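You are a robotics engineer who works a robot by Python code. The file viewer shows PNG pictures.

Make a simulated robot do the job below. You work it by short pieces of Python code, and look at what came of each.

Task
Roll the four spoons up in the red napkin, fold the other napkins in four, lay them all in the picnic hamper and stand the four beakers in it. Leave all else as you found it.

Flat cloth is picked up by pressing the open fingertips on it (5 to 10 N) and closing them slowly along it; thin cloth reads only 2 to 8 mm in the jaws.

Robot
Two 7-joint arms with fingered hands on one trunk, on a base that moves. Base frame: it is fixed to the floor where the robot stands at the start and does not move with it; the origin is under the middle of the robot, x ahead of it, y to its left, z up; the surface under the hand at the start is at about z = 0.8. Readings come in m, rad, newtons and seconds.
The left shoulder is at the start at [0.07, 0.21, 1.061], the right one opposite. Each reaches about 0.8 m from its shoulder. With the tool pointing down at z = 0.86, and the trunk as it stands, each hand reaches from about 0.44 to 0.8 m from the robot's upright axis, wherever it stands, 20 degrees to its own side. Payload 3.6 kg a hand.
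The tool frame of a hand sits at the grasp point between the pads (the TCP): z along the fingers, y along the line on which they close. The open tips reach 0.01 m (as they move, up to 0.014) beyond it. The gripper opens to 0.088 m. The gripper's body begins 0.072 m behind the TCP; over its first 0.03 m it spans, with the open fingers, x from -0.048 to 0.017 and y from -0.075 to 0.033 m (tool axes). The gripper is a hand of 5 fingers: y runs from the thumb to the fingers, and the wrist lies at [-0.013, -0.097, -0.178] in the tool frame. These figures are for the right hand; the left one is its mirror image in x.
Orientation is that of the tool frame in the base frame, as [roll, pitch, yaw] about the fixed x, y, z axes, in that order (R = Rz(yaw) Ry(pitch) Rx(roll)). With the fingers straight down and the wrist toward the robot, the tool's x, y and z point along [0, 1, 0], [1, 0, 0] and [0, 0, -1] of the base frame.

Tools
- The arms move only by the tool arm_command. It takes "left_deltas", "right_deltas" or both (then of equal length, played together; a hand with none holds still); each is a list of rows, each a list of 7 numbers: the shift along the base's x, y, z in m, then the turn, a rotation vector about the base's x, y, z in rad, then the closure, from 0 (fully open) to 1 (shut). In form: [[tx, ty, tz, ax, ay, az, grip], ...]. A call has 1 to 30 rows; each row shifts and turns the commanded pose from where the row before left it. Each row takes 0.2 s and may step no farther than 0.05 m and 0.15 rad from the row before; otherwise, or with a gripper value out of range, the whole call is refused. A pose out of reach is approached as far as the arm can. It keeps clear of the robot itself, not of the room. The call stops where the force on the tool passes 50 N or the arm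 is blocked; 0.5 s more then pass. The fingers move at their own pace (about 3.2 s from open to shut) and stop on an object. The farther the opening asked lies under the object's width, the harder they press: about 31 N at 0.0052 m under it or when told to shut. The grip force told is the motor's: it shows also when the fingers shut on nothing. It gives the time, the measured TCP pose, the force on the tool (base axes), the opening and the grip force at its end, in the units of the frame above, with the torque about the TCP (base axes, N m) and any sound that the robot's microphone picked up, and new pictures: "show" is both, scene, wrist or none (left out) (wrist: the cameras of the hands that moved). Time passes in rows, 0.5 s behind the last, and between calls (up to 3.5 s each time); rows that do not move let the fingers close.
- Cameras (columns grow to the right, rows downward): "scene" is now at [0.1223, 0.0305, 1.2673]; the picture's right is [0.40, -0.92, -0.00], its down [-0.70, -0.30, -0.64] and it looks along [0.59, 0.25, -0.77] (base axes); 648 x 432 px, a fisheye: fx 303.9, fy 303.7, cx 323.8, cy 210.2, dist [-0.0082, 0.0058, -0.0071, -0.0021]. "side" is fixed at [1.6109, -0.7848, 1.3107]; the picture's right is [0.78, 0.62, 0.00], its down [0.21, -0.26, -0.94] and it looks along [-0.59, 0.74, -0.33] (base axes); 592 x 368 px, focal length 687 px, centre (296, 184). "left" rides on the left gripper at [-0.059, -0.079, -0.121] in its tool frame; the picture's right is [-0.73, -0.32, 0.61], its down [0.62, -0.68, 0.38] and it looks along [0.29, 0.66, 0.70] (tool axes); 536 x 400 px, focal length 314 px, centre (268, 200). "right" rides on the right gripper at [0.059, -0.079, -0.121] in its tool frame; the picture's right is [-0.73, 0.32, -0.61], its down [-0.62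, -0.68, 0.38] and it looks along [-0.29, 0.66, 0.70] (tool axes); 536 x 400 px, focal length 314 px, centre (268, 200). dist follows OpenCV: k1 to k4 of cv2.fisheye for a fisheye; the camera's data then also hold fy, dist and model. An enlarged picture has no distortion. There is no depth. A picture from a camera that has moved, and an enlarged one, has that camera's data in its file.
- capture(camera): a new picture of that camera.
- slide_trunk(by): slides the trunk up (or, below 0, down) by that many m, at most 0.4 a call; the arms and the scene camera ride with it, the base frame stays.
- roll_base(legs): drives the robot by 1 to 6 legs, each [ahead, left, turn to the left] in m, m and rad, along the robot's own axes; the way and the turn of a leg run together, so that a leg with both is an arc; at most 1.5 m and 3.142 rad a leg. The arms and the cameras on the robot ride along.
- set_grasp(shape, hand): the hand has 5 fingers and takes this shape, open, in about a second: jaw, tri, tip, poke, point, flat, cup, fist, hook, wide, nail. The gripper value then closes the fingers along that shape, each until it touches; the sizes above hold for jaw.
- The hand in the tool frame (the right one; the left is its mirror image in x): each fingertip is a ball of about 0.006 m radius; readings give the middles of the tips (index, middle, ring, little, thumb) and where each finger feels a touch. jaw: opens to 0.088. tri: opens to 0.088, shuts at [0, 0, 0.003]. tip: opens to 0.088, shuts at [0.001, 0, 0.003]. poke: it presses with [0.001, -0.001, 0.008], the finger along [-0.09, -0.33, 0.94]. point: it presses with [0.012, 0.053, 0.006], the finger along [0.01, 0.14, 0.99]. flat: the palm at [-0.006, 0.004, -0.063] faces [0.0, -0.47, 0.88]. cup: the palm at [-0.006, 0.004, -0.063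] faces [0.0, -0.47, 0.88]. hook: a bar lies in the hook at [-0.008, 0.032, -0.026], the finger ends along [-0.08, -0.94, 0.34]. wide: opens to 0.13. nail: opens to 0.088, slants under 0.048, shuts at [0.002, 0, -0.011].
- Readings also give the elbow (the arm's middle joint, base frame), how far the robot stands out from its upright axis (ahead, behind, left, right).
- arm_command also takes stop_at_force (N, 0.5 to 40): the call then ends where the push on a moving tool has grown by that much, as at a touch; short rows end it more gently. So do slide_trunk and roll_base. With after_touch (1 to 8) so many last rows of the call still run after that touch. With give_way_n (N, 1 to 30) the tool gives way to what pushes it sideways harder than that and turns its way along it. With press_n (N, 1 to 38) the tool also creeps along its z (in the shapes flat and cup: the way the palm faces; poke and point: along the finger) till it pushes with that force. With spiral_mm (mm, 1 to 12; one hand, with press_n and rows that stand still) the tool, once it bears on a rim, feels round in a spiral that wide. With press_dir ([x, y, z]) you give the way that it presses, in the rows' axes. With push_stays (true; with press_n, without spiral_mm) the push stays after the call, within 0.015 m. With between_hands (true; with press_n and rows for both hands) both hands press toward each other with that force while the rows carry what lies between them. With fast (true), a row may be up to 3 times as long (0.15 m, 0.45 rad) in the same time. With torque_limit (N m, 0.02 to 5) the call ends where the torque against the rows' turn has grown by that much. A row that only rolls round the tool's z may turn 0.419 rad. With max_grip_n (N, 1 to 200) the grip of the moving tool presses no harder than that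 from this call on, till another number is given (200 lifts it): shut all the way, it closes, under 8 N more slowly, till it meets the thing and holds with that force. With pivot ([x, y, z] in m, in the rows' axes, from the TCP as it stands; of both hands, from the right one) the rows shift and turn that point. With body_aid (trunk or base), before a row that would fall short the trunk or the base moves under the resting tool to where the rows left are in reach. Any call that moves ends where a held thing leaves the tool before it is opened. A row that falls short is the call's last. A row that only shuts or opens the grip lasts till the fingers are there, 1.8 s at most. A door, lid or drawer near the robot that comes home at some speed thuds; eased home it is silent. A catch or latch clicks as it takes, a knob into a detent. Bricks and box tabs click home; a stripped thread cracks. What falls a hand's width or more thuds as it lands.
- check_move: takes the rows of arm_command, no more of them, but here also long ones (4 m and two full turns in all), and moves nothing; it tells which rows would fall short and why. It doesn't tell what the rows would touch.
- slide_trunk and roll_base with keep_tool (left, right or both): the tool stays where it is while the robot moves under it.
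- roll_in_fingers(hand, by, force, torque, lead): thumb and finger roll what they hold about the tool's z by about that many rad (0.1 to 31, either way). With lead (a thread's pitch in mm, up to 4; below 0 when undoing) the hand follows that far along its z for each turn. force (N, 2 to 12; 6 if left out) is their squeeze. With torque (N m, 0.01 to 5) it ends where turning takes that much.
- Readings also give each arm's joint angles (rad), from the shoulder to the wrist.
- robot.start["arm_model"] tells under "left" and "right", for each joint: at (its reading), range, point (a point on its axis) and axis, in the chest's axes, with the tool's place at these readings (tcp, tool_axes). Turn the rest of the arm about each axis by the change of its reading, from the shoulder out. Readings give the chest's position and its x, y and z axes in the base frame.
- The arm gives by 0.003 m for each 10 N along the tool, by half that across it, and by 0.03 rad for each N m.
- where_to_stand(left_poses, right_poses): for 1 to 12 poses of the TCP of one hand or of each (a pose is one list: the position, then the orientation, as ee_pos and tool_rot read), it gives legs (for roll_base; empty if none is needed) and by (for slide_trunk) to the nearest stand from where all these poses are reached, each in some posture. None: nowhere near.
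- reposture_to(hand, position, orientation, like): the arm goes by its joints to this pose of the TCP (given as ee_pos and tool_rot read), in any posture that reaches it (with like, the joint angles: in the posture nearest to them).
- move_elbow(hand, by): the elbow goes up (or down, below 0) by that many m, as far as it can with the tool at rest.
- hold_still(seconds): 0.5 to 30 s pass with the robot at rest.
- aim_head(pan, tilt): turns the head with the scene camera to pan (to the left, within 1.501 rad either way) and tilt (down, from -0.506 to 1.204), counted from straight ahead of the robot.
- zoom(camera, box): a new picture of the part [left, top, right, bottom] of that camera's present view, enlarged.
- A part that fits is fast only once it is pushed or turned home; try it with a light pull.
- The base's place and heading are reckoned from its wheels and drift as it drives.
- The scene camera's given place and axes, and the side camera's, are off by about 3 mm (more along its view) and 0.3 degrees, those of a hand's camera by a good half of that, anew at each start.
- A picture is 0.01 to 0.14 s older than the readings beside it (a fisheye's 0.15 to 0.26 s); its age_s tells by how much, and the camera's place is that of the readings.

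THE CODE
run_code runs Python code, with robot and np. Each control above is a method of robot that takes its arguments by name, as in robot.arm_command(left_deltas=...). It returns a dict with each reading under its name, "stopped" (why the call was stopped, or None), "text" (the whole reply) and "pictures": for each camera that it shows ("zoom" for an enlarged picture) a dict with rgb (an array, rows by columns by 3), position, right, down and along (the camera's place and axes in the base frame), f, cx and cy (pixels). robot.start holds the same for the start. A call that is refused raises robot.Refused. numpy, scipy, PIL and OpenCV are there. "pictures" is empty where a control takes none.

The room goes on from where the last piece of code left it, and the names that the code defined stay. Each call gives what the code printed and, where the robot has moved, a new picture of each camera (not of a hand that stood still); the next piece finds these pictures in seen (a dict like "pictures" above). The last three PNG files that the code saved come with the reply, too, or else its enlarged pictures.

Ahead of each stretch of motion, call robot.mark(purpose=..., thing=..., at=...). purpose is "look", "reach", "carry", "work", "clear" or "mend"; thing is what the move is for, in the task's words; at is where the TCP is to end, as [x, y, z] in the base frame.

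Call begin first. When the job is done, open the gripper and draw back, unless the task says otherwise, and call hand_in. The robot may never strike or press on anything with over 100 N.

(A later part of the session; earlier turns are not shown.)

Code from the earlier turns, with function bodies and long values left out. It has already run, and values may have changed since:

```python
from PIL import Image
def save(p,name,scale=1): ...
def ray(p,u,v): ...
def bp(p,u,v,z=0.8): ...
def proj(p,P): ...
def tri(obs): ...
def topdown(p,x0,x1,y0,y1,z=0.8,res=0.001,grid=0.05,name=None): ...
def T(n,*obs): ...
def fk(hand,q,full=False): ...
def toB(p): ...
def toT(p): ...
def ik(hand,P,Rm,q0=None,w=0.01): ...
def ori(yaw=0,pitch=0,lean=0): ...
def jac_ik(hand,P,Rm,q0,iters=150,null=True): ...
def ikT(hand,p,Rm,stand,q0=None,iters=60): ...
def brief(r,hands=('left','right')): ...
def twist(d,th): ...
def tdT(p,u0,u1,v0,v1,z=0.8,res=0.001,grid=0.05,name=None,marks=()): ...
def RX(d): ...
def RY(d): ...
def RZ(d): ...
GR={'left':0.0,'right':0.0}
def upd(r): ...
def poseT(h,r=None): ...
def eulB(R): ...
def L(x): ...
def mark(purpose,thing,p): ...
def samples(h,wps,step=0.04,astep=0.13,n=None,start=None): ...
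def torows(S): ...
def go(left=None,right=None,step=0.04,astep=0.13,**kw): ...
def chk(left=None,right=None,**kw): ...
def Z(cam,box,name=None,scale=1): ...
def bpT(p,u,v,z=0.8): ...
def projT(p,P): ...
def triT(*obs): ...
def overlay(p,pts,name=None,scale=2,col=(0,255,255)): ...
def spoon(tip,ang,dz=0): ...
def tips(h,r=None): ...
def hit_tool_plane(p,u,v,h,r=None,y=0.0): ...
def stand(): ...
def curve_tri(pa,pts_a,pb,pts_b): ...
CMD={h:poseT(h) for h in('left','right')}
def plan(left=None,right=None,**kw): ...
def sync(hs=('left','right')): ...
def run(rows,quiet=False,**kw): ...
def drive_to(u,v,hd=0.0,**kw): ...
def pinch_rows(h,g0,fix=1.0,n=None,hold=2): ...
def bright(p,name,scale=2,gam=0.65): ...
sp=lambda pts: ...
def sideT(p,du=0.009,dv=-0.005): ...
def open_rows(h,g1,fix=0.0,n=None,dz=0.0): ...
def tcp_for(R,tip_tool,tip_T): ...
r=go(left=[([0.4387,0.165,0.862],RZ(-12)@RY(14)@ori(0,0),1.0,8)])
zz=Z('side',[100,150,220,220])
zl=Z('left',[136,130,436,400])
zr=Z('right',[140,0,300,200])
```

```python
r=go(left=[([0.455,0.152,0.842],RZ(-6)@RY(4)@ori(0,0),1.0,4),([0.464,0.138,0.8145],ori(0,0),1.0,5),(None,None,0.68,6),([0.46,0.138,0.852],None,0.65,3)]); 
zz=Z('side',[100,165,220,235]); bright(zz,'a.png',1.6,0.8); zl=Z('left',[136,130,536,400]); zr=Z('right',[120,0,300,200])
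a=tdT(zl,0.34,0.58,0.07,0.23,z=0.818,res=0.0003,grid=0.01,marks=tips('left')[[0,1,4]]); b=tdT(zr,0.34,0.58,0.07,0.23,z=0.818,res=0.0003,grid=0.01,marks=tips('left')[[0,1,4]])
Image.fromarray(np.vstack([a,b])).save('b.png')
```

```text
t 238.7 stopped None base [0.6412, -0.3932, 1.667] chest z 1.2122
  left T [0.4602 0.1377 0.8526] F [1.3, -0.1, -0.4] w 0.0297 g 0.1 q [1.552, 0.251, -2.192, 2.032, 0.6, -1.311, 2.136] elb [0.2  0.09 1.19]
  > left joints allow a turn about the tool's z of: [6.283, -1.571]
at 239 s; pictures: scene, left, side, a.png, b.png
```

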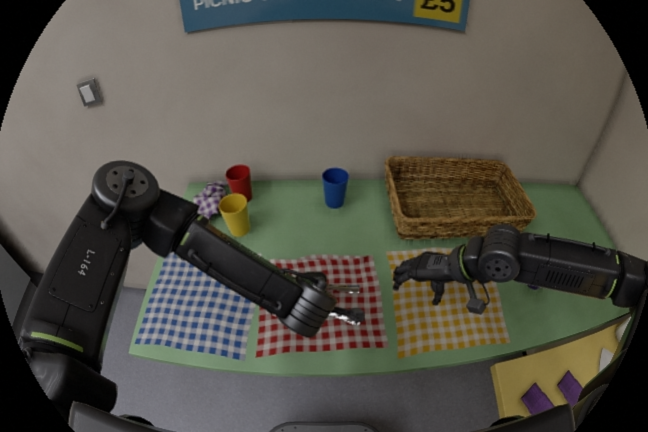

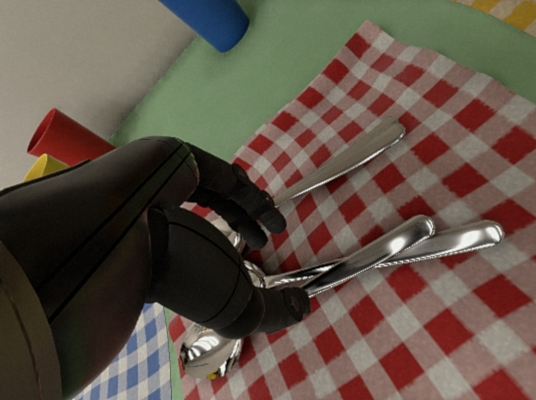

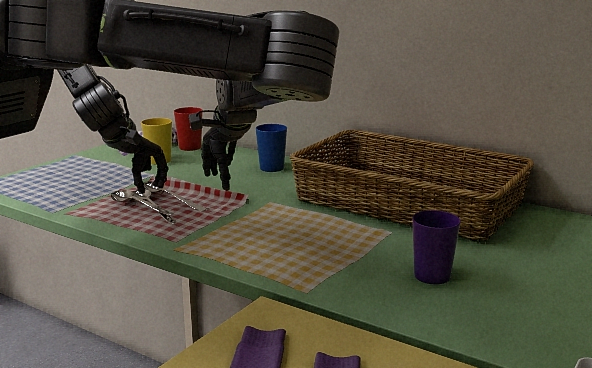

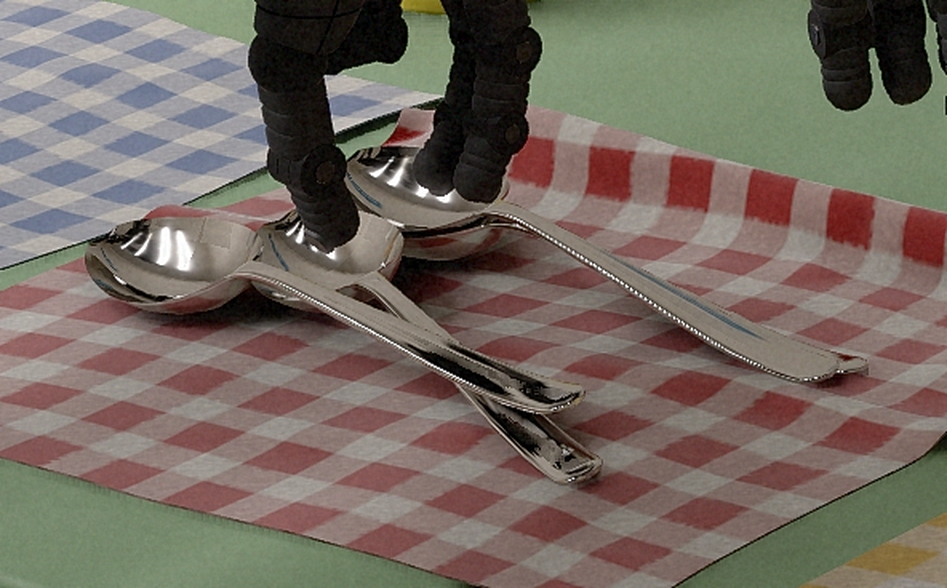

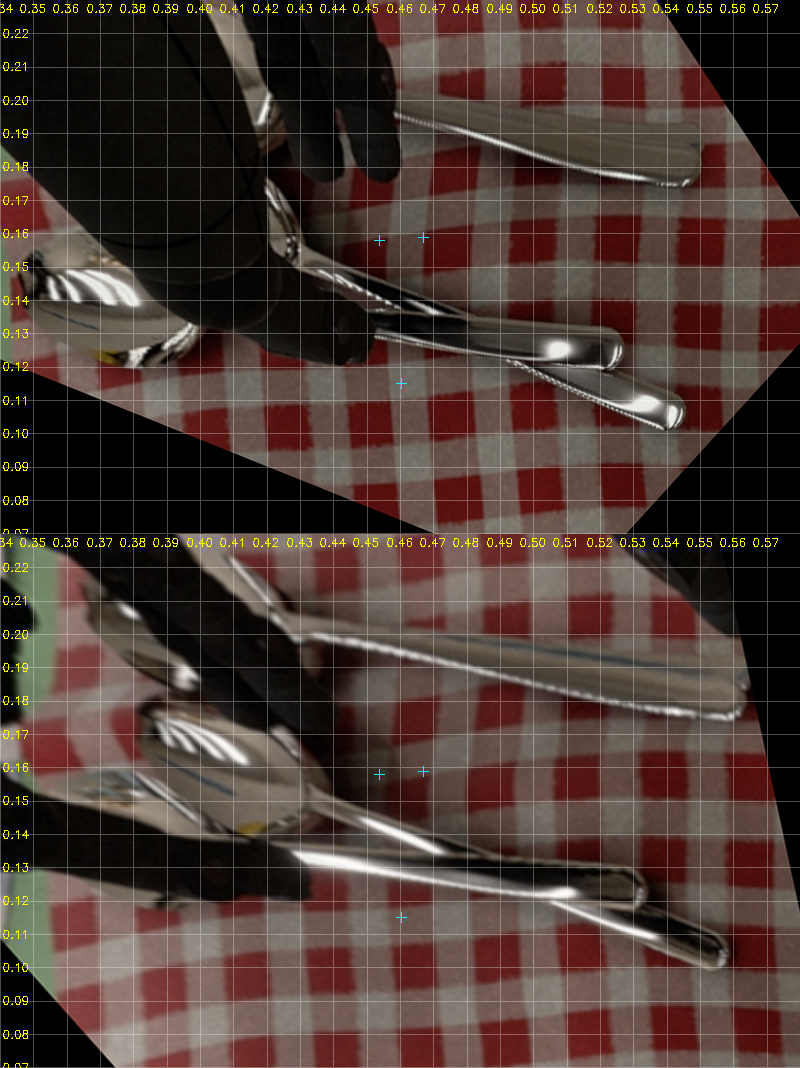

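```python
Rb=RY(0)@ori(-4,0)
r=go(left=[([0.416,0.131,0.846],Rb,0.76,3),([0.416,0.131,0.8255],Rb,0.76,2),([0.416,0.114,0.8245],Rb,0.76,4),([0.416,0.119,0.8245],Rb,0.76,1)]); 
zz=Z('side',[100,165,220,235]); overlay(sideT(zz),tips('left')[[0,1,4]],'a.png',1.6); zl=Z('left',[136,130,536,400]); zr=Z('right',[120,0,300,200])
a=tdT(zl,0.33,0.57,0.07,0.20,z=0.82,res=0.0003,grid=0.01,marks=tips('left')[[0,1,4]]); b=tdT(zr,0.33,0.57,0.07,0.20,z=0.82,res=0.0003,grid=0.01,marks=tips('left')[[0,1,4]])
Image.fromarray(np.vstack([a,b])).save('b.png')
```

```text
t 241.1 stopped None base [0.6412, -0.3932, 1.667] chest z 1.2109
  left T [0.4156 0.1185 0.8245] F [1.3, -0.2, -0.1] w 0.0205 g 0.0 q [1.522, 0.374, -2.304, 2.117, 0.417, -1.255, 2.145] elb [0.17 0.08 1.18]
  > left joints allow a turn about the tool's z of: [6.283, -1.222]
at 241 s; pictures: scene, left, side, a.png, b.png
```

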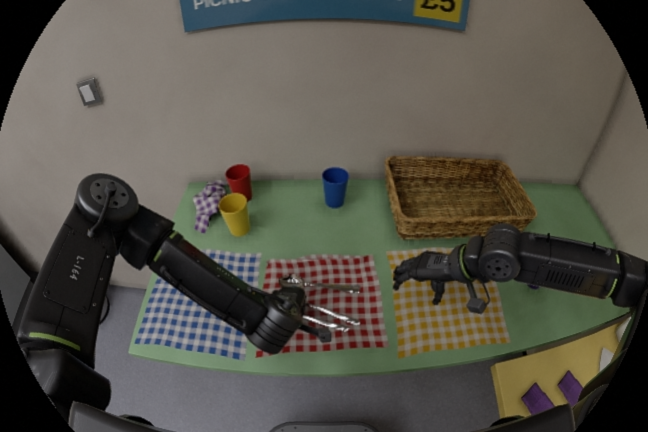

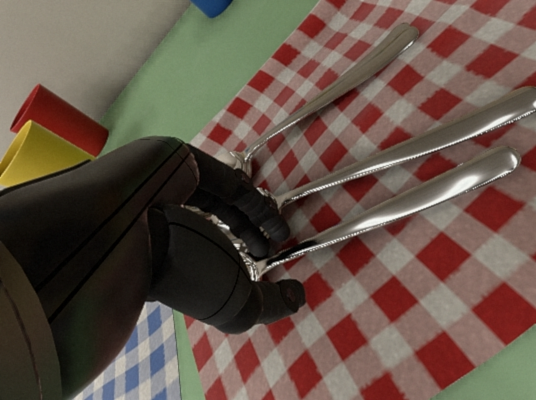

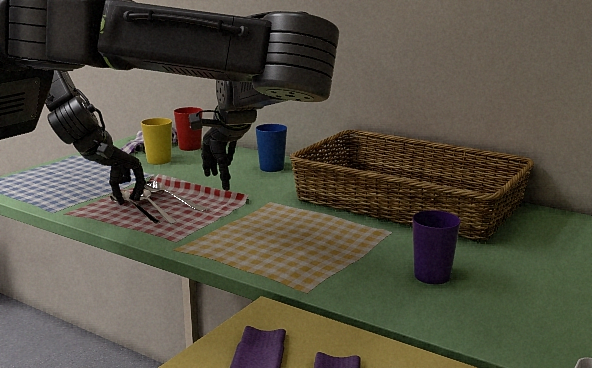

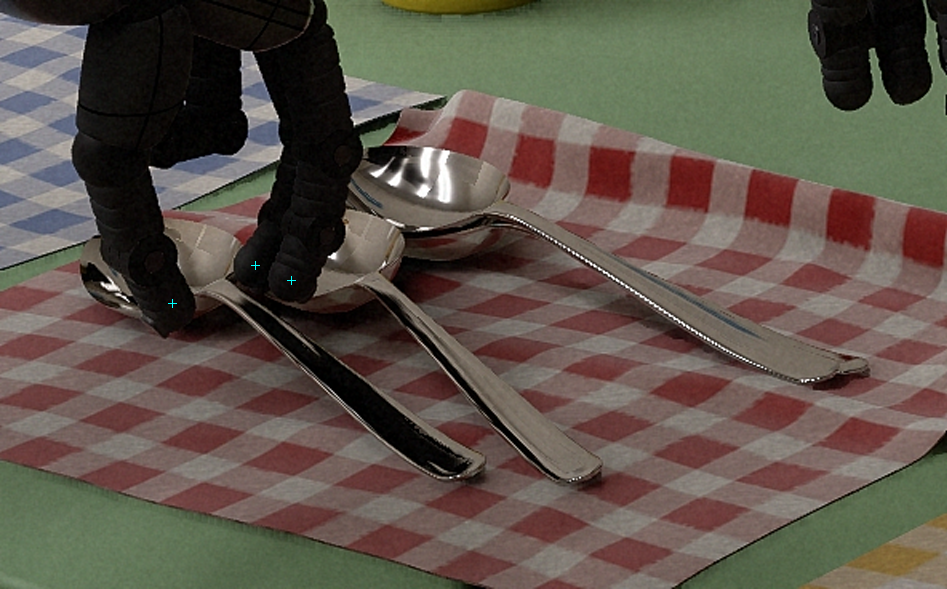

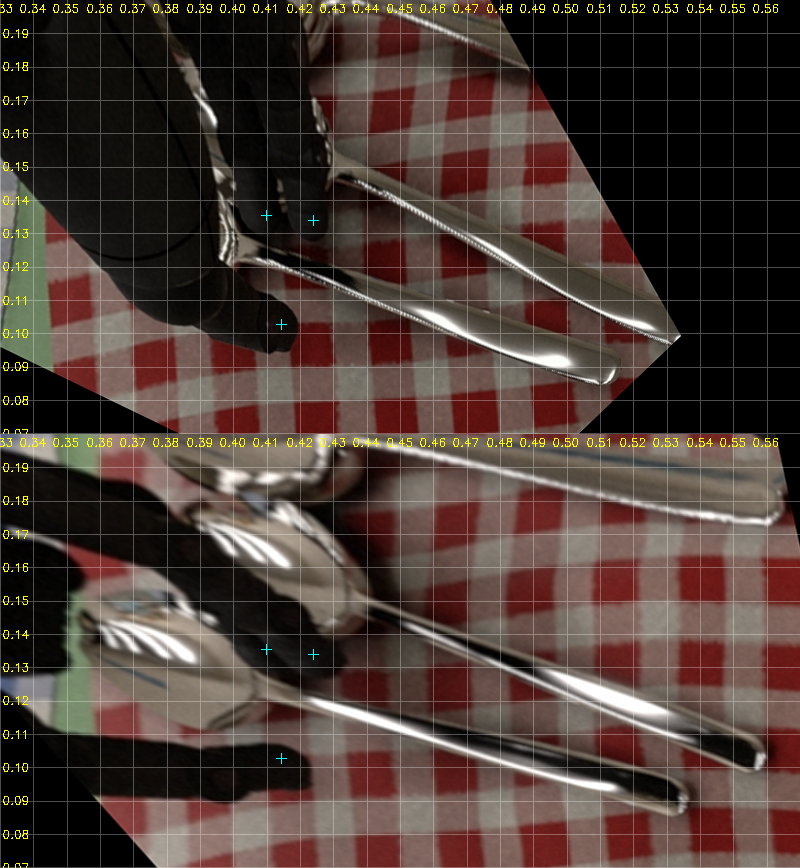

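```python
Rb=RZ(-15)@RY(2)@ori(0,0)
r=go(left=[([0.4115,0.1195,0.8235],Rb,0.78,2),([0.4115,0.1195,0.8138],Rb,0.78,2),([0.411,0.1225,0.8138],Rb,1.0,4),(None,None,1.0,2),([0.412,0.124,0.845],RZ(-13)@RY(6)@ori(0,0),1,5)],max_grip_n=5); print(r['left_fingertips'])
zz=Z('side',[100,150,220,220]); bright(zz,'a.png',1.6,0.8); zr=Z('right',[120,0,300,200]); bright(zr,'b.png',1.3)
```

```text
t 245.9 stopped None base [0.6412, -0.3932, 1.667] chest z 1.2115
  left T [0.4114 0.1233 0.8455] F [1.6, 0.4, -0.6] w 0.0 g 4.8 q [1.534, 0.424, -2.236, 2.152, 0.452, -1.269, 1.88] elb [0.15 0.07 1.18]
  > left_touch: [[-0.0059, -0.0001, -0.0033], -, -, -, [-0.0008, -0.002, -0.0004]]
  > left joints allow a turn about the tool's z of: [1.047, -1.222]
[[-0.0077, 0.0018, 0.0038], [0.0066, 0.0012, 0.0023], [0.021, -0.0052, -0.0524], [0.0308, -0.0046, -0.0581], [0.0, -0.0045, 0.002]]
at 246 s; pictures: scene, left, side, a.png, b.png
```

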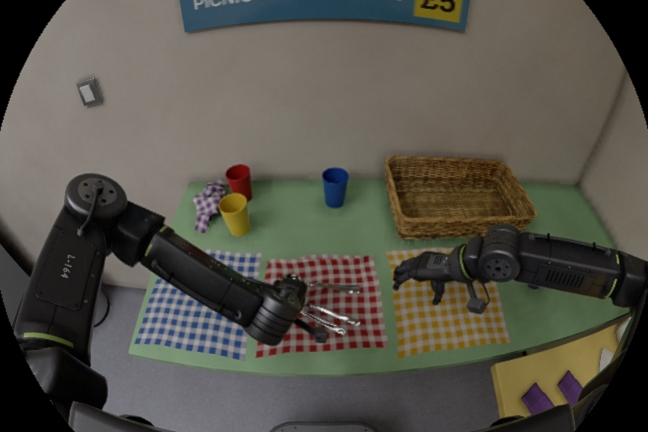

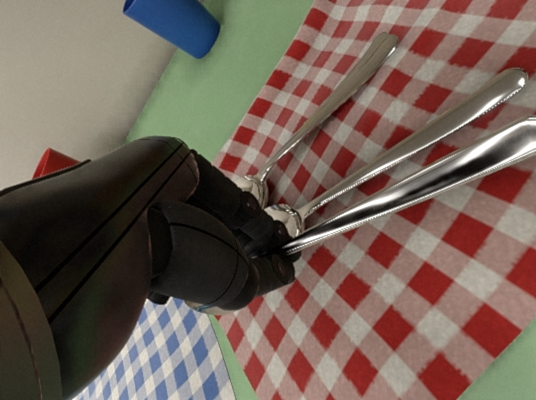

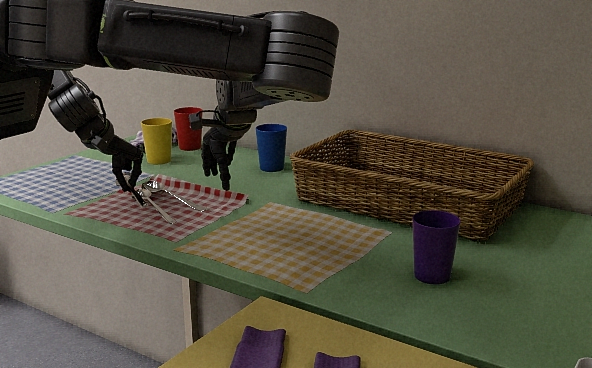

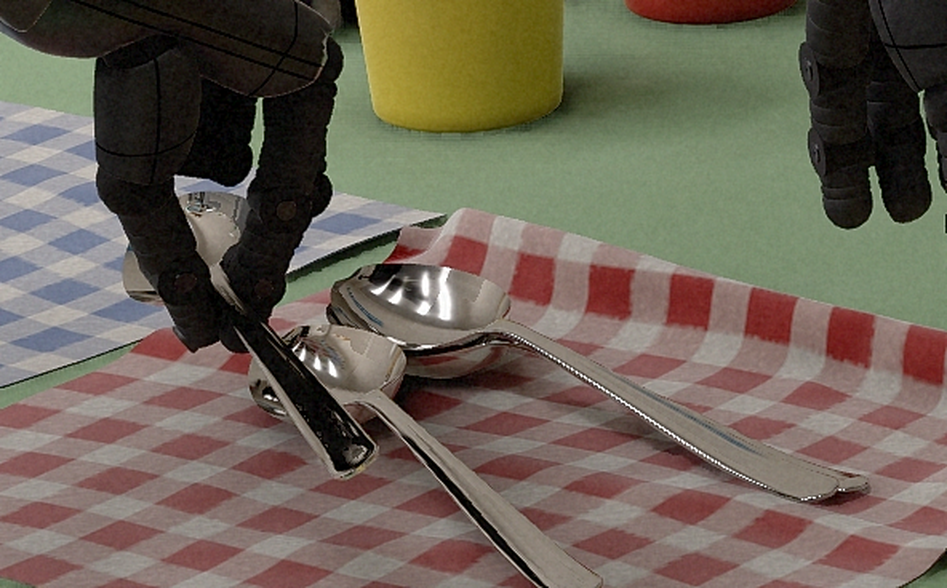

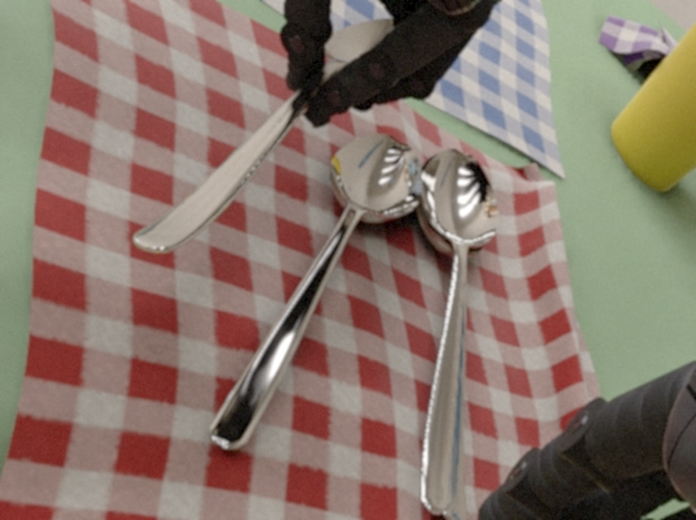

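```python
print(poseT('left'),poseT('right'),GR,stand())
a=Z('right',[120,0,300,200],'a.png')
b=Z('scene',[235,225,415,385],'b.png')
c=Z('side',[100,150,220,220],'c.png')
```

```text
(array([0.4114, 0.1233, 0.8455]), array([[-0.9681,  0.2282, -0.1038],
       [ 0.2273,  0.9736,  0.0207],
       [ 0.1058, -0.0036, -0.9944]])) (array([0.6506, 0.1202, 0.9106]), array([[-0.504 , -0.8637, -0.0041],
       [-0.8637,  0.504 ,  0.0001],
       [ 0.002 ,  0.0036, -1.    ]])) {'left': 1.0, 'right': 0.2} (np.float64(0.4699983257084154), np.float64(-0.2839798299726342), np.float64(0.24085273310465993), np.float64(1.2115))
at 246 s; pictures: a.png, b.png, c.png
```

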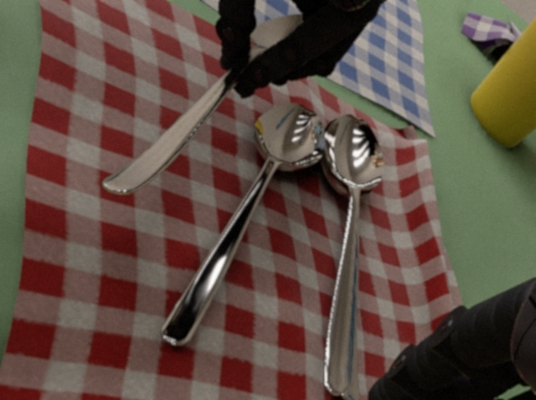

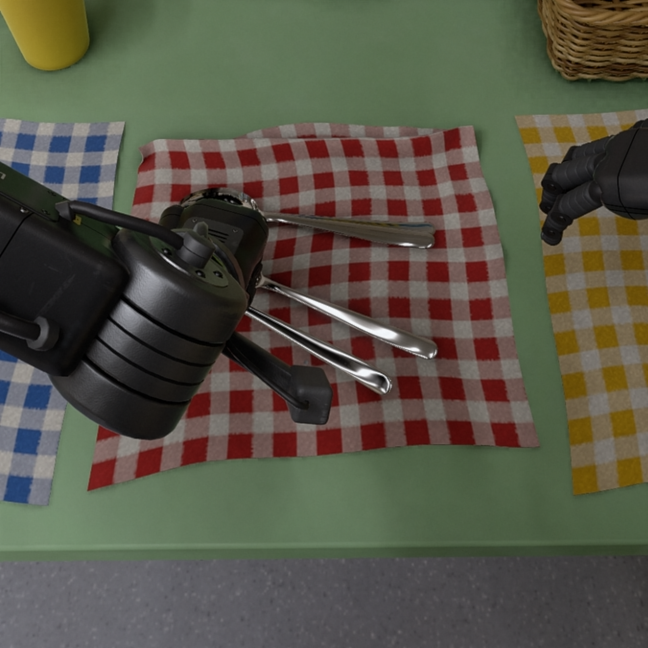

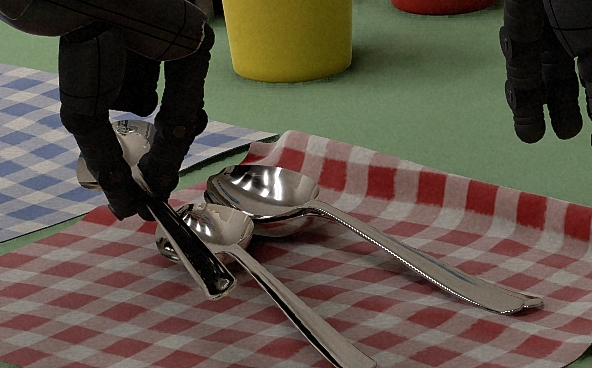

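```python
cs=sideT(c)
print('A end',triT((a,116,187),(b,385,387)),triT((a,116,187),(cs,220,293)),triT((b,385,387),(cs,220,293)))
print('pair end top',triT((a,340,392),(b,434,240)))
print('B end',triT((a,176,341),(b,436,351)))
print('pair junction',triT((a,355,190),(b,268,218)),triT((a,355,190),(cs,312,207)))
print('B junction',triT((a,273,162),(cs,234,250)))
l=robot.capture(camera='left')['pictures']['left']; bright(l,'l.png',2)
c2=Z('side',[100,160,160,200],'c2.png')
a2=Z('right',[170,0,270,75],'a2.png')
print(tips('left'))
```

```text
A end (array([0.5098, 0.0714, 0.8378]), array([0.0009, 0.0009])) (array([0.511 , 0.0716, 0.8405]), array([0.0007, 0.0007])) (array([0.5103, 0.0703, 0.8409]), array([0.001, 0.001]))
pair end top (array([0.5535, 0.1904, 0.8046]), array([0.0015, 0.0015]))
B end (array([0.5476, 0.1088, 0.8033]), array([0.0013, 0.0013]))
pair junction (array([0.4323, 0.1987, 0.821 ]), array([0.0012, 0.0012])) (array([0.4321, 0.2005, 0.8211]), array([0.0005, 0.0005]))
B junction (array([0.4366, 0.1501, 0.8185]), array([0.0004, 0.0004]))
[[0.4188 0.1234 0.8409]
 [0.405  0.126  0.8439]
 [0.3953 0.122  0.8998]
 [0.3865 0.1246 0.9065]
 [0.4101 0.119  0.8435]]
at 246 s; pictures: l.png, c2.png, a2.png
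```

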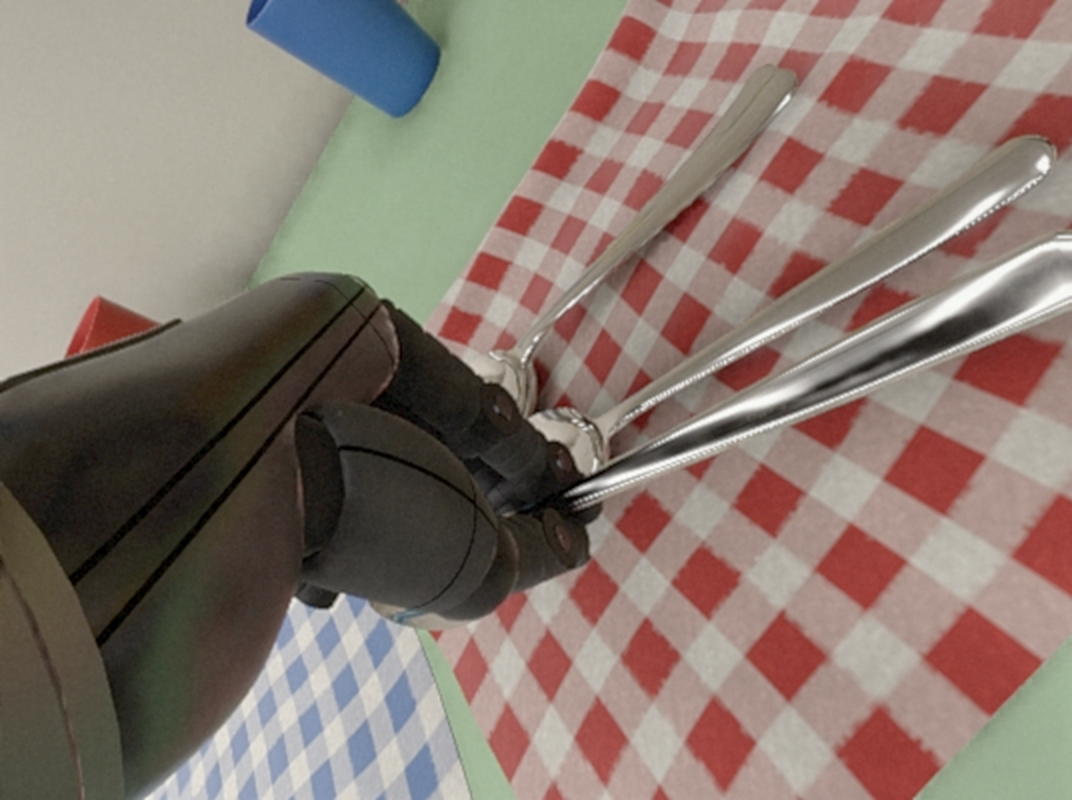

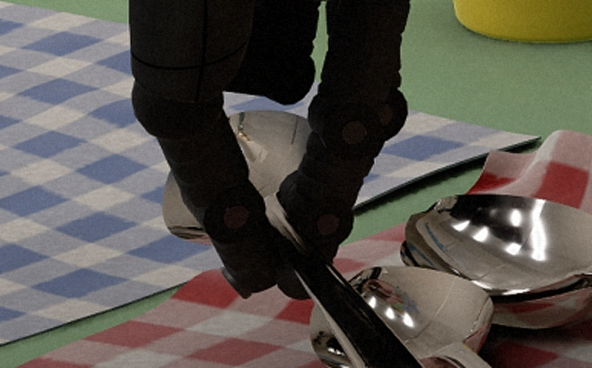

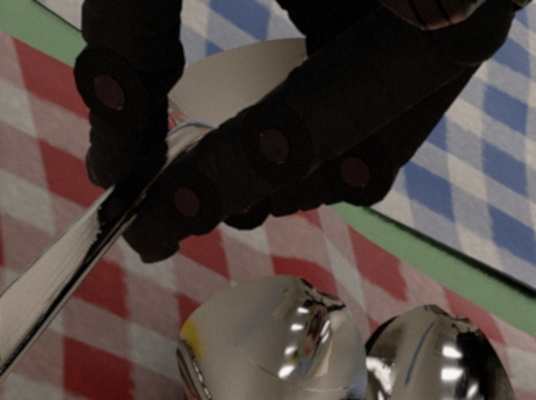

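```python
c2s=sideT(c2)
J,res=triT((a2,182,133),(c2s,272,203)); print('A junction',J,res)
E=np.array([0.5103,0.071,0.8395]); d=E-J; print(np.degrees(np.arctan2(d[1],d[0])), np.degrees(np.arcsin(d[2]/np.linalg.norm(d))), np.linalg.norm(d))
Jp=np.array([0.4322,0.1995,0.821]); Ep=np.array([0.5535,0.1895,0.8055]); d=Ep-Jp
print(np.degrees(np.arctan2(d[1],d[0])), np.degrees(np.arcsin(d[2]/np.linalg.norm(d))), np.linalg.norm(d))
JB=np.array([0.4366,0.1501,0.8185]); EB=np.array([0.5476,0.1088,0.8033]); d=EB-JB
print(np.degrees(np.arctan2(d[1],d[0])), np.degrees(np.arcsin(d[2]/np.linalg.norm(d))), np.linalg.norm(d))
p,R=poseT('left'); print('J in tool',R.T@(J-p),'E in tool',R.T@(E-p))
c3=Z('side',[125,180,165,207],'c3.png')
```

```text
A junction [0.4156 0.1207 0.8572] [0.001 0.001]
-27.686237249147734 -9.385526870374179 0.10835499881215208
-4.712819847226866 -7.257569961779392 0.12269449865417766
-20.40882840081959 -7.313427883526086 0.11940573688060385
J in tool [-0.0035 -0.0017 -0.0121] E in tool [-0.1083 -0.0284 -0.0054]
at 246 s; pictures: c3.png
```

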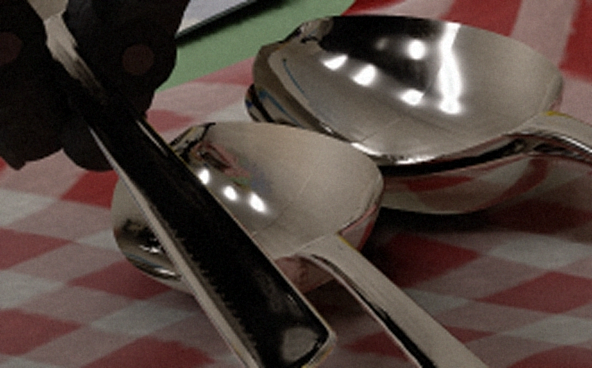

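```python
p,R=poseT('left')
dA=(E-J)/np.linalg.norm(E-J); JA=E-0.1215*dA
JA_tool=R.T@(JA-p); dA_tool=R.T@dA
print('JA',JA,JA_tool,dA_tool)
# target: heading -5.5, slope +1
def spoon_R(head,slope,R0,d0):
    h0=np.degrees(np.arctan2(d0[1],d0[0])); s0=np.degrees(np.arcsin(d0[2]))
    return RZ(head)@RY(-(slope-s0))@RZ(-h0)@R0
Rn=spoon_R(-5.5,-3,R,dA)
print(Rn@dA_tool)
pt=np.array([0.4322,0.1998,0.858])-Rn@JA_tool
print(pt,ikT('left',pt,Rn,stand()))
mark('carry','spoon',pt)
r=go(left=[(pt,Rn,1.0,7)])
a=Z('right',[150,0,330,200],'a.png'); c=Z('side',[120,160,200,215],'c.png'); l=robot.capture(camera='left')['pictures']['left']; bright(l,'l.png',2)
```

```text
JA [0.4042 0.1267 0.8593] [ 0.0092  0.0016 -0.0129] [-0.9672 -0.2464  0.062 ]
[ 0.994  -0.0957 -0.0523]
[0.4416 0.1993 0.8452] (array([ 1.5874,  0.2387, -2.2147,  1.8092,  0.7561, -1.1721,  2.1006]), np.float64(0.0), np.float64(0.0), np.float64(0.24), array([0.2082, 0.0874, 1.1996]))
t 247.9 stopped None base [0.6412, -0.3932, 1.667] chest z 1.2111
  left T [0.4408 0.1988 0.8454] F [1.4, -0.6, -1.2] w 0.0 g 4.7 q [1.468, 0.323, -2.061, 1.822, 0.684, -1.278, 1.984] elb [0.18 0.08 1.17]
  > left_touch: [[-0.0061, 0.0011, -0.0035], -, -, -, [-0.0001, -0.002, -0.0018]]
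  > left joints allow a turn about the tool's z of: [1.222, -1.571]
at 248 s; pictures: scene, left, side, a.png, c.png, l.png
```

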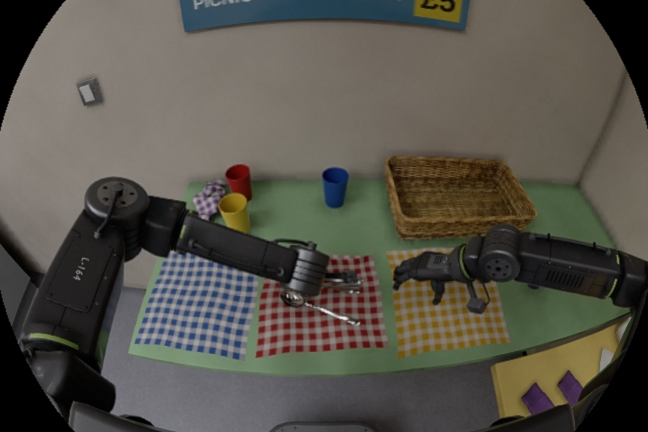

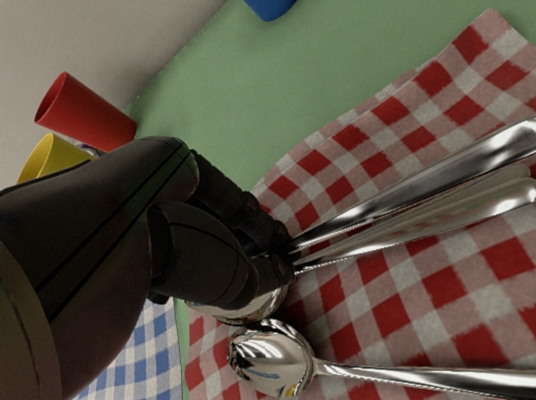

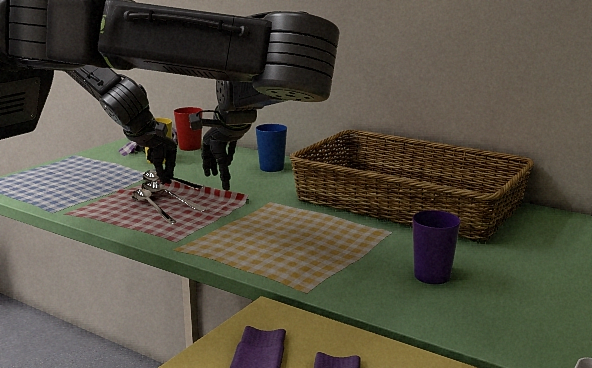

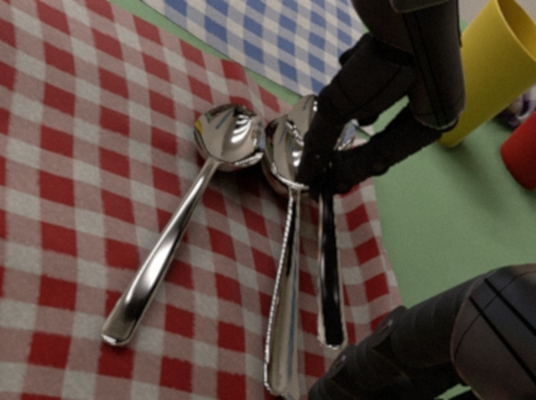

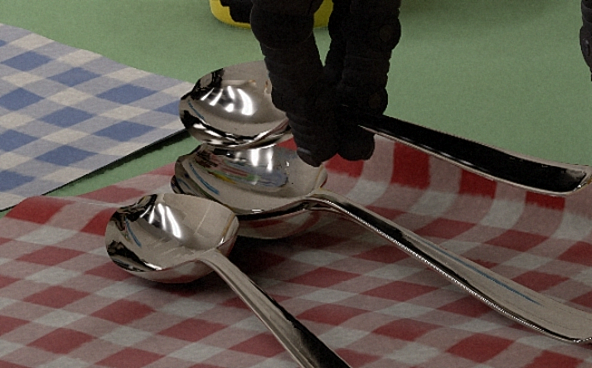

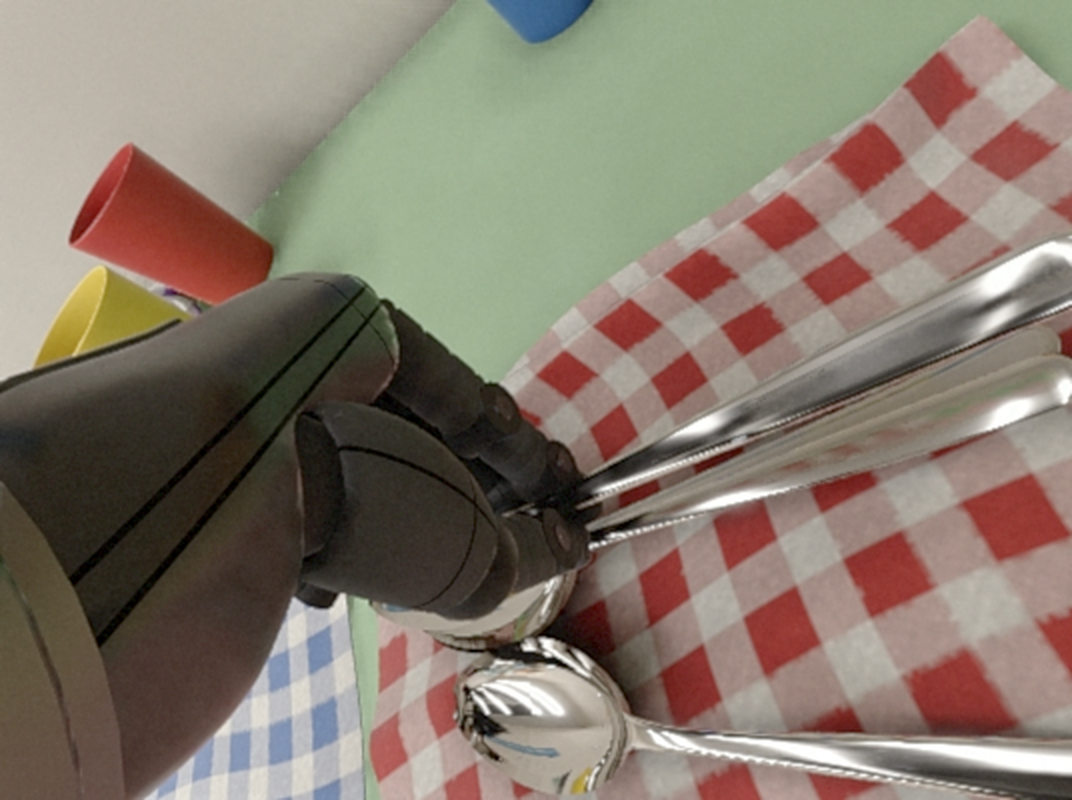

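```python
b=Z('scene',[290,255,380,315],'b.png'); c=Z('side',[135,165,215,220],'c.png')
a=Z('right',[200,40,330,210],'a.png')
```

```text
at 248 s; pictures: b.png, c.png, a.png
```

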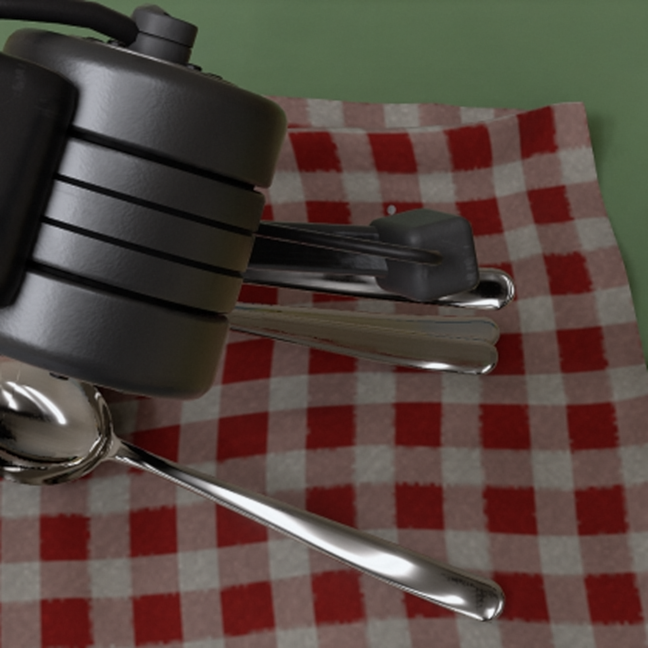

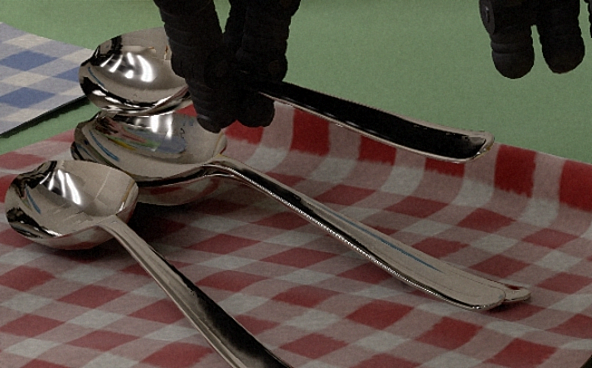

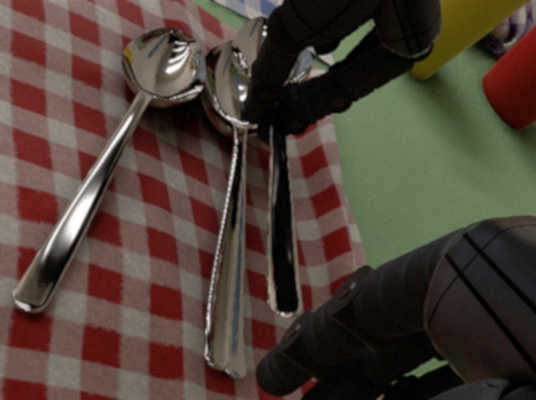

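```python
cs=sideT(c)
print('A end',triT((a,288,316),(b,514,290)),triT((a,288,316),(cs,487,147)),triT((b,514,290),(cs,487,147)))
print('top end',triT((a,217,368),(b,497,358)),triT((a,217,368),(cs,499,299)),triT((b,497,358),(cs,499,299)))
print('low end',triT((a,234,378),(b,499,332)),triT((b,499,332),(cs,527,296)))
print('pairJ',triT((a,241,126),(cs,221,164)))
print('B J',triT((a,146,95),(b,113,445)),triT((a,146,95),(cs,107,220)),triT((b,113,445),(cs,107,220)))
print('B end',triT((a,27,310),(b,503,605)))
p,R=poseT('left'); print(p+R@JA_tool, p+R@(JA_tool+0.1215*dA_tool))
```

```text
A end (array([0.5543, 0.187 , 0.8523]), array([0.0016, 0.0016])) (array([0.5564, 0.1866, 0.8555]), array([0.0003, 0.0003])) (array([0.5547, 0.1863, 0.8541]), array([0.0021, 0.0021]))
top end (array([0.5533, 0.1901, 0.8023]), array([0.0005, 0.0005])) (array([0.5565, 0.1879, 0.8072]), array([0.0008, 0.0008])) (array([0.5538, 0.1898, 0.805 ]), array([0.0018, 0.0018]))
low end (array([0.5549, 0.2003, 0.8003]), array([0.0002, 0.0002])) (array([0.5555, 0.2005, 0.8029]), array([0.0018, 0.0018]))
pairJ (array([0.4333, 0.1996, 0.8227]), array([0.0016, 0.0016]))
B J (array([0.4288, 0.1535, 0.8132]), array([0.0001, 0.0001])) (array([0.4348, 0.1507, 0.8187]), array([0.0003, 0.0003])) (array([0.4298, 0.1534, 0.8163]), array([0.0015, 0.0015]))
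B end (array([0.548 , 0.1088, 0.8015]), array([0.0009, 0.0009]))
[0.4314 0.1994 0.8583] [0.5522 0.1876 0.8517]
at 248 s; pictures: none, as the robot has not moved
```

```python
p,R=poseT('left'); d0=R@dA_tool
Rn=spoon_R(-3.5,3,R,d0)
pt=np.array([0.4312,0.1998,0])-Rn@JA_tool; pt[2]=0.8335
print(pt)
mark('carry','spoon',pt)
r=go(left=[(pt,Rn,1.0,4)])
c=Z('side',[135,165,215,220],'c.png')
a=Z('right',[200,40,330,210],'a.png')
```

```text
[0.4419 0.1995 0.8335]
t 249.1 stopped None base [0.6412, -0.3932, 1.667] chest z 1.2111
  left T [0.4414 0.1993 0.834 ] F [0.9, -0.8, -1.0] w 0.0 g 4.7 q [1.419, 0.374, -2.042, 1.822, 0.623, -1.203, 2.042] elb [0.17 0.07 1.15]
  > left_touch: [[-0.0064, -0.0001, -0.0031], -, -, -, [-0.0005, -0.0021, -0.0012]]
  > left joints allow a turn about the tool's z of: [2.967, -1.92]
at 249 s; pictures: scene, left, side, c.png, a.png
```

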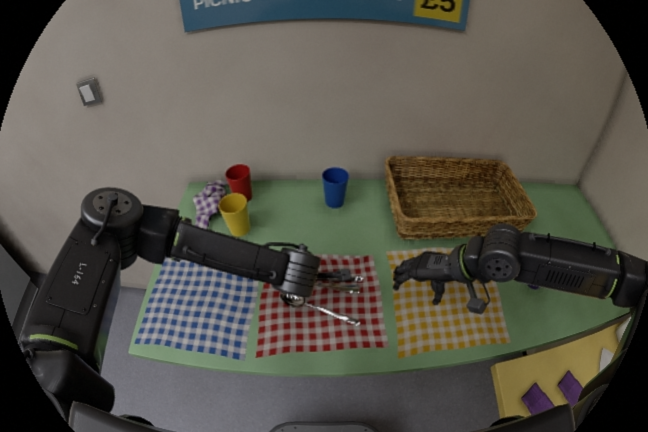

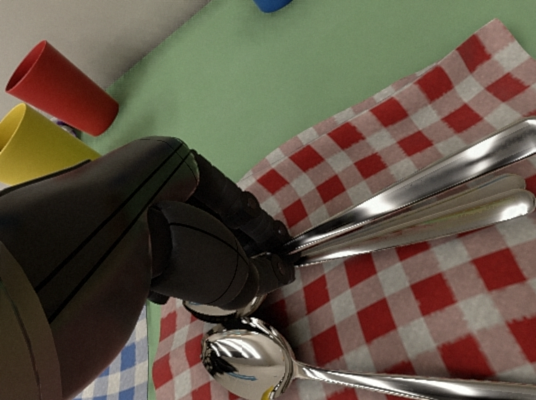

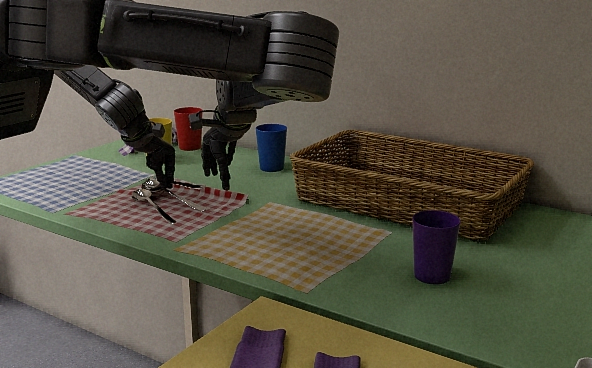

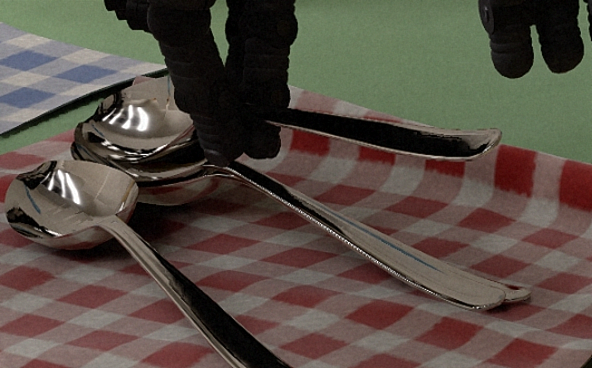

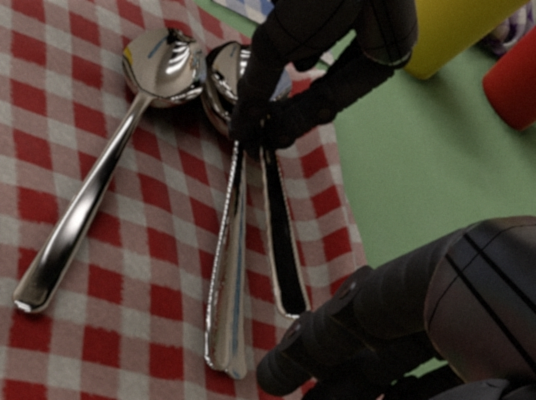

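```python
p,R=CMD['left']
mark('clear','spoon',p+[0.004,0,0.02])
r=go(left=[(None,None,0.88,5),(p+[0,0,-0.002],None,0.76,5),(p+[0.003,0,-0.001],None,0.62,3)])
c=Z('side',[135,165,215,220],'c.png')
a=Z('right',[200,40,330,210],'a.png')
```

```text
t 254.1 stopped None base [0.6412, -0.3932, 1.667] chest z 1.2111
  left T [0.4441 0.1989 0.8324] F [0.7, -0.6, -0.2] w 0.0308 g 0.0 q [1.414, 0.367, -2.04, 1.815, 0.621, -1.203, 2.042] elb [0.17 0.07 1.15]
  > left joints allow a turn about the tool's z of: [2.967, -1.745]
at 254 s; pictures: scene, left, side, c.png, a.png
```

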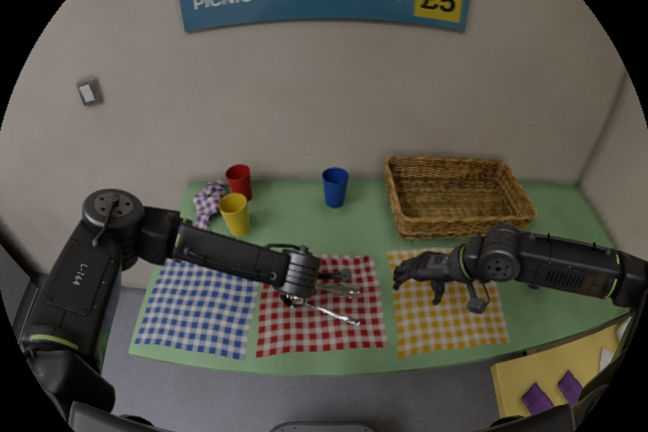

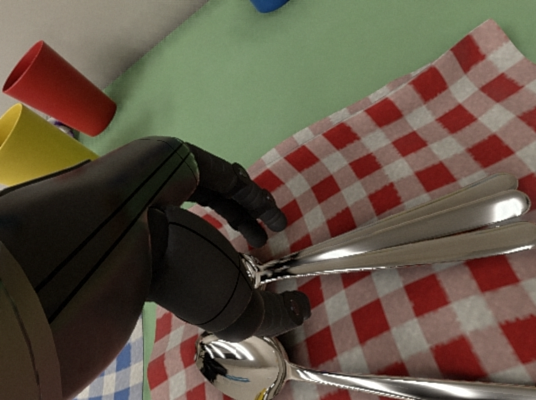

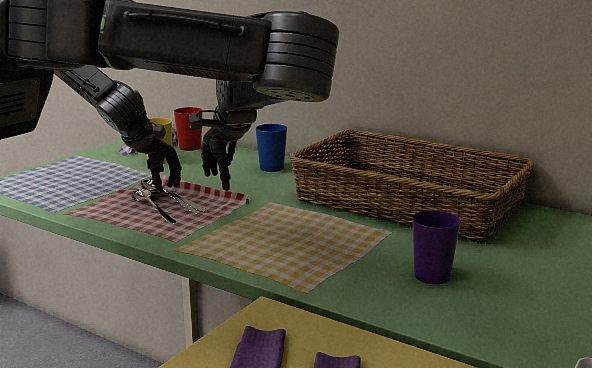

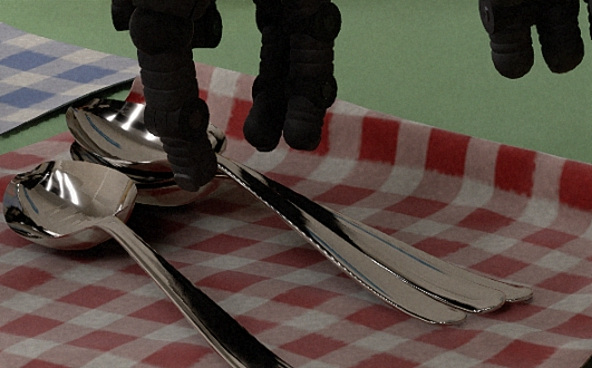

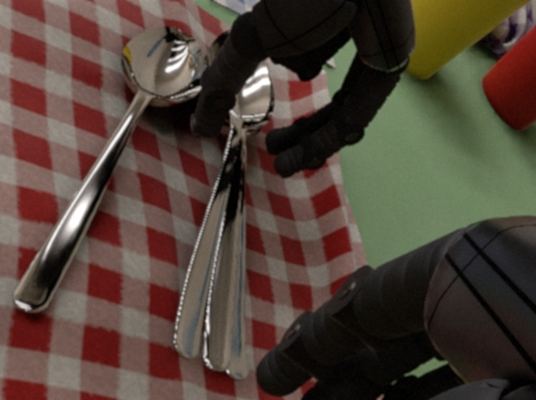

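```python
JB=np.array([0.4312,0.1525,0.816]); EB=np.array([0.548,0.1088,0.803]); dB=(EB-JB)*[1,1,0]; dB/=np.linalg.norm(dB)
pB=JB+0.012*dB; pB[2]=0.8137
RB=RZ(-12)@RY(6)@ori(0,0)
print(pB,ikT('left',pB,RB,stand()))
p,R=CMD['left']
mark('reach','spoon',pB)
r=go(left=[(p+[0.002,-0.004,0.017],None,0.64,2),(pB+[0.002,0.004,0.03],RB,0.72,3),(pB+[0,0,0.012],RB,0.72,2),(pB,RB,0.72,3)])
c=Z('side',[120,165,200,220],'c.png')
a=Z('right',[170,20,300,190],'a.png')
```

```text
[0.4424 0.1483 0.8137] (array([ 1.4187,  0.3246, -2.1754,  1.9439,  0.4571, -1.2305,  1.8364]), np.float64(0.0), np.float64(0.0), np.float64(0.18), array([0.1831, 0.0762, 1.1501]))
t 256.8 stopped None base [0.6412, -0.3932, 1.667] chest z 1.2108
  left T [0.4417 0.148  0.8138] F [1.2, 0.0, 0.6] w 0.0232 g 0.1 q [1.445, 0.314, -2.203, 1.953, 0.459, -1.227, 1.866] elb [0.19 0.08 1.16]
  > left joints allow a turn about the tool's z of: [1.047, -1.745]
at 257 s; pictures: scene, left, side, c.png, a.png
```

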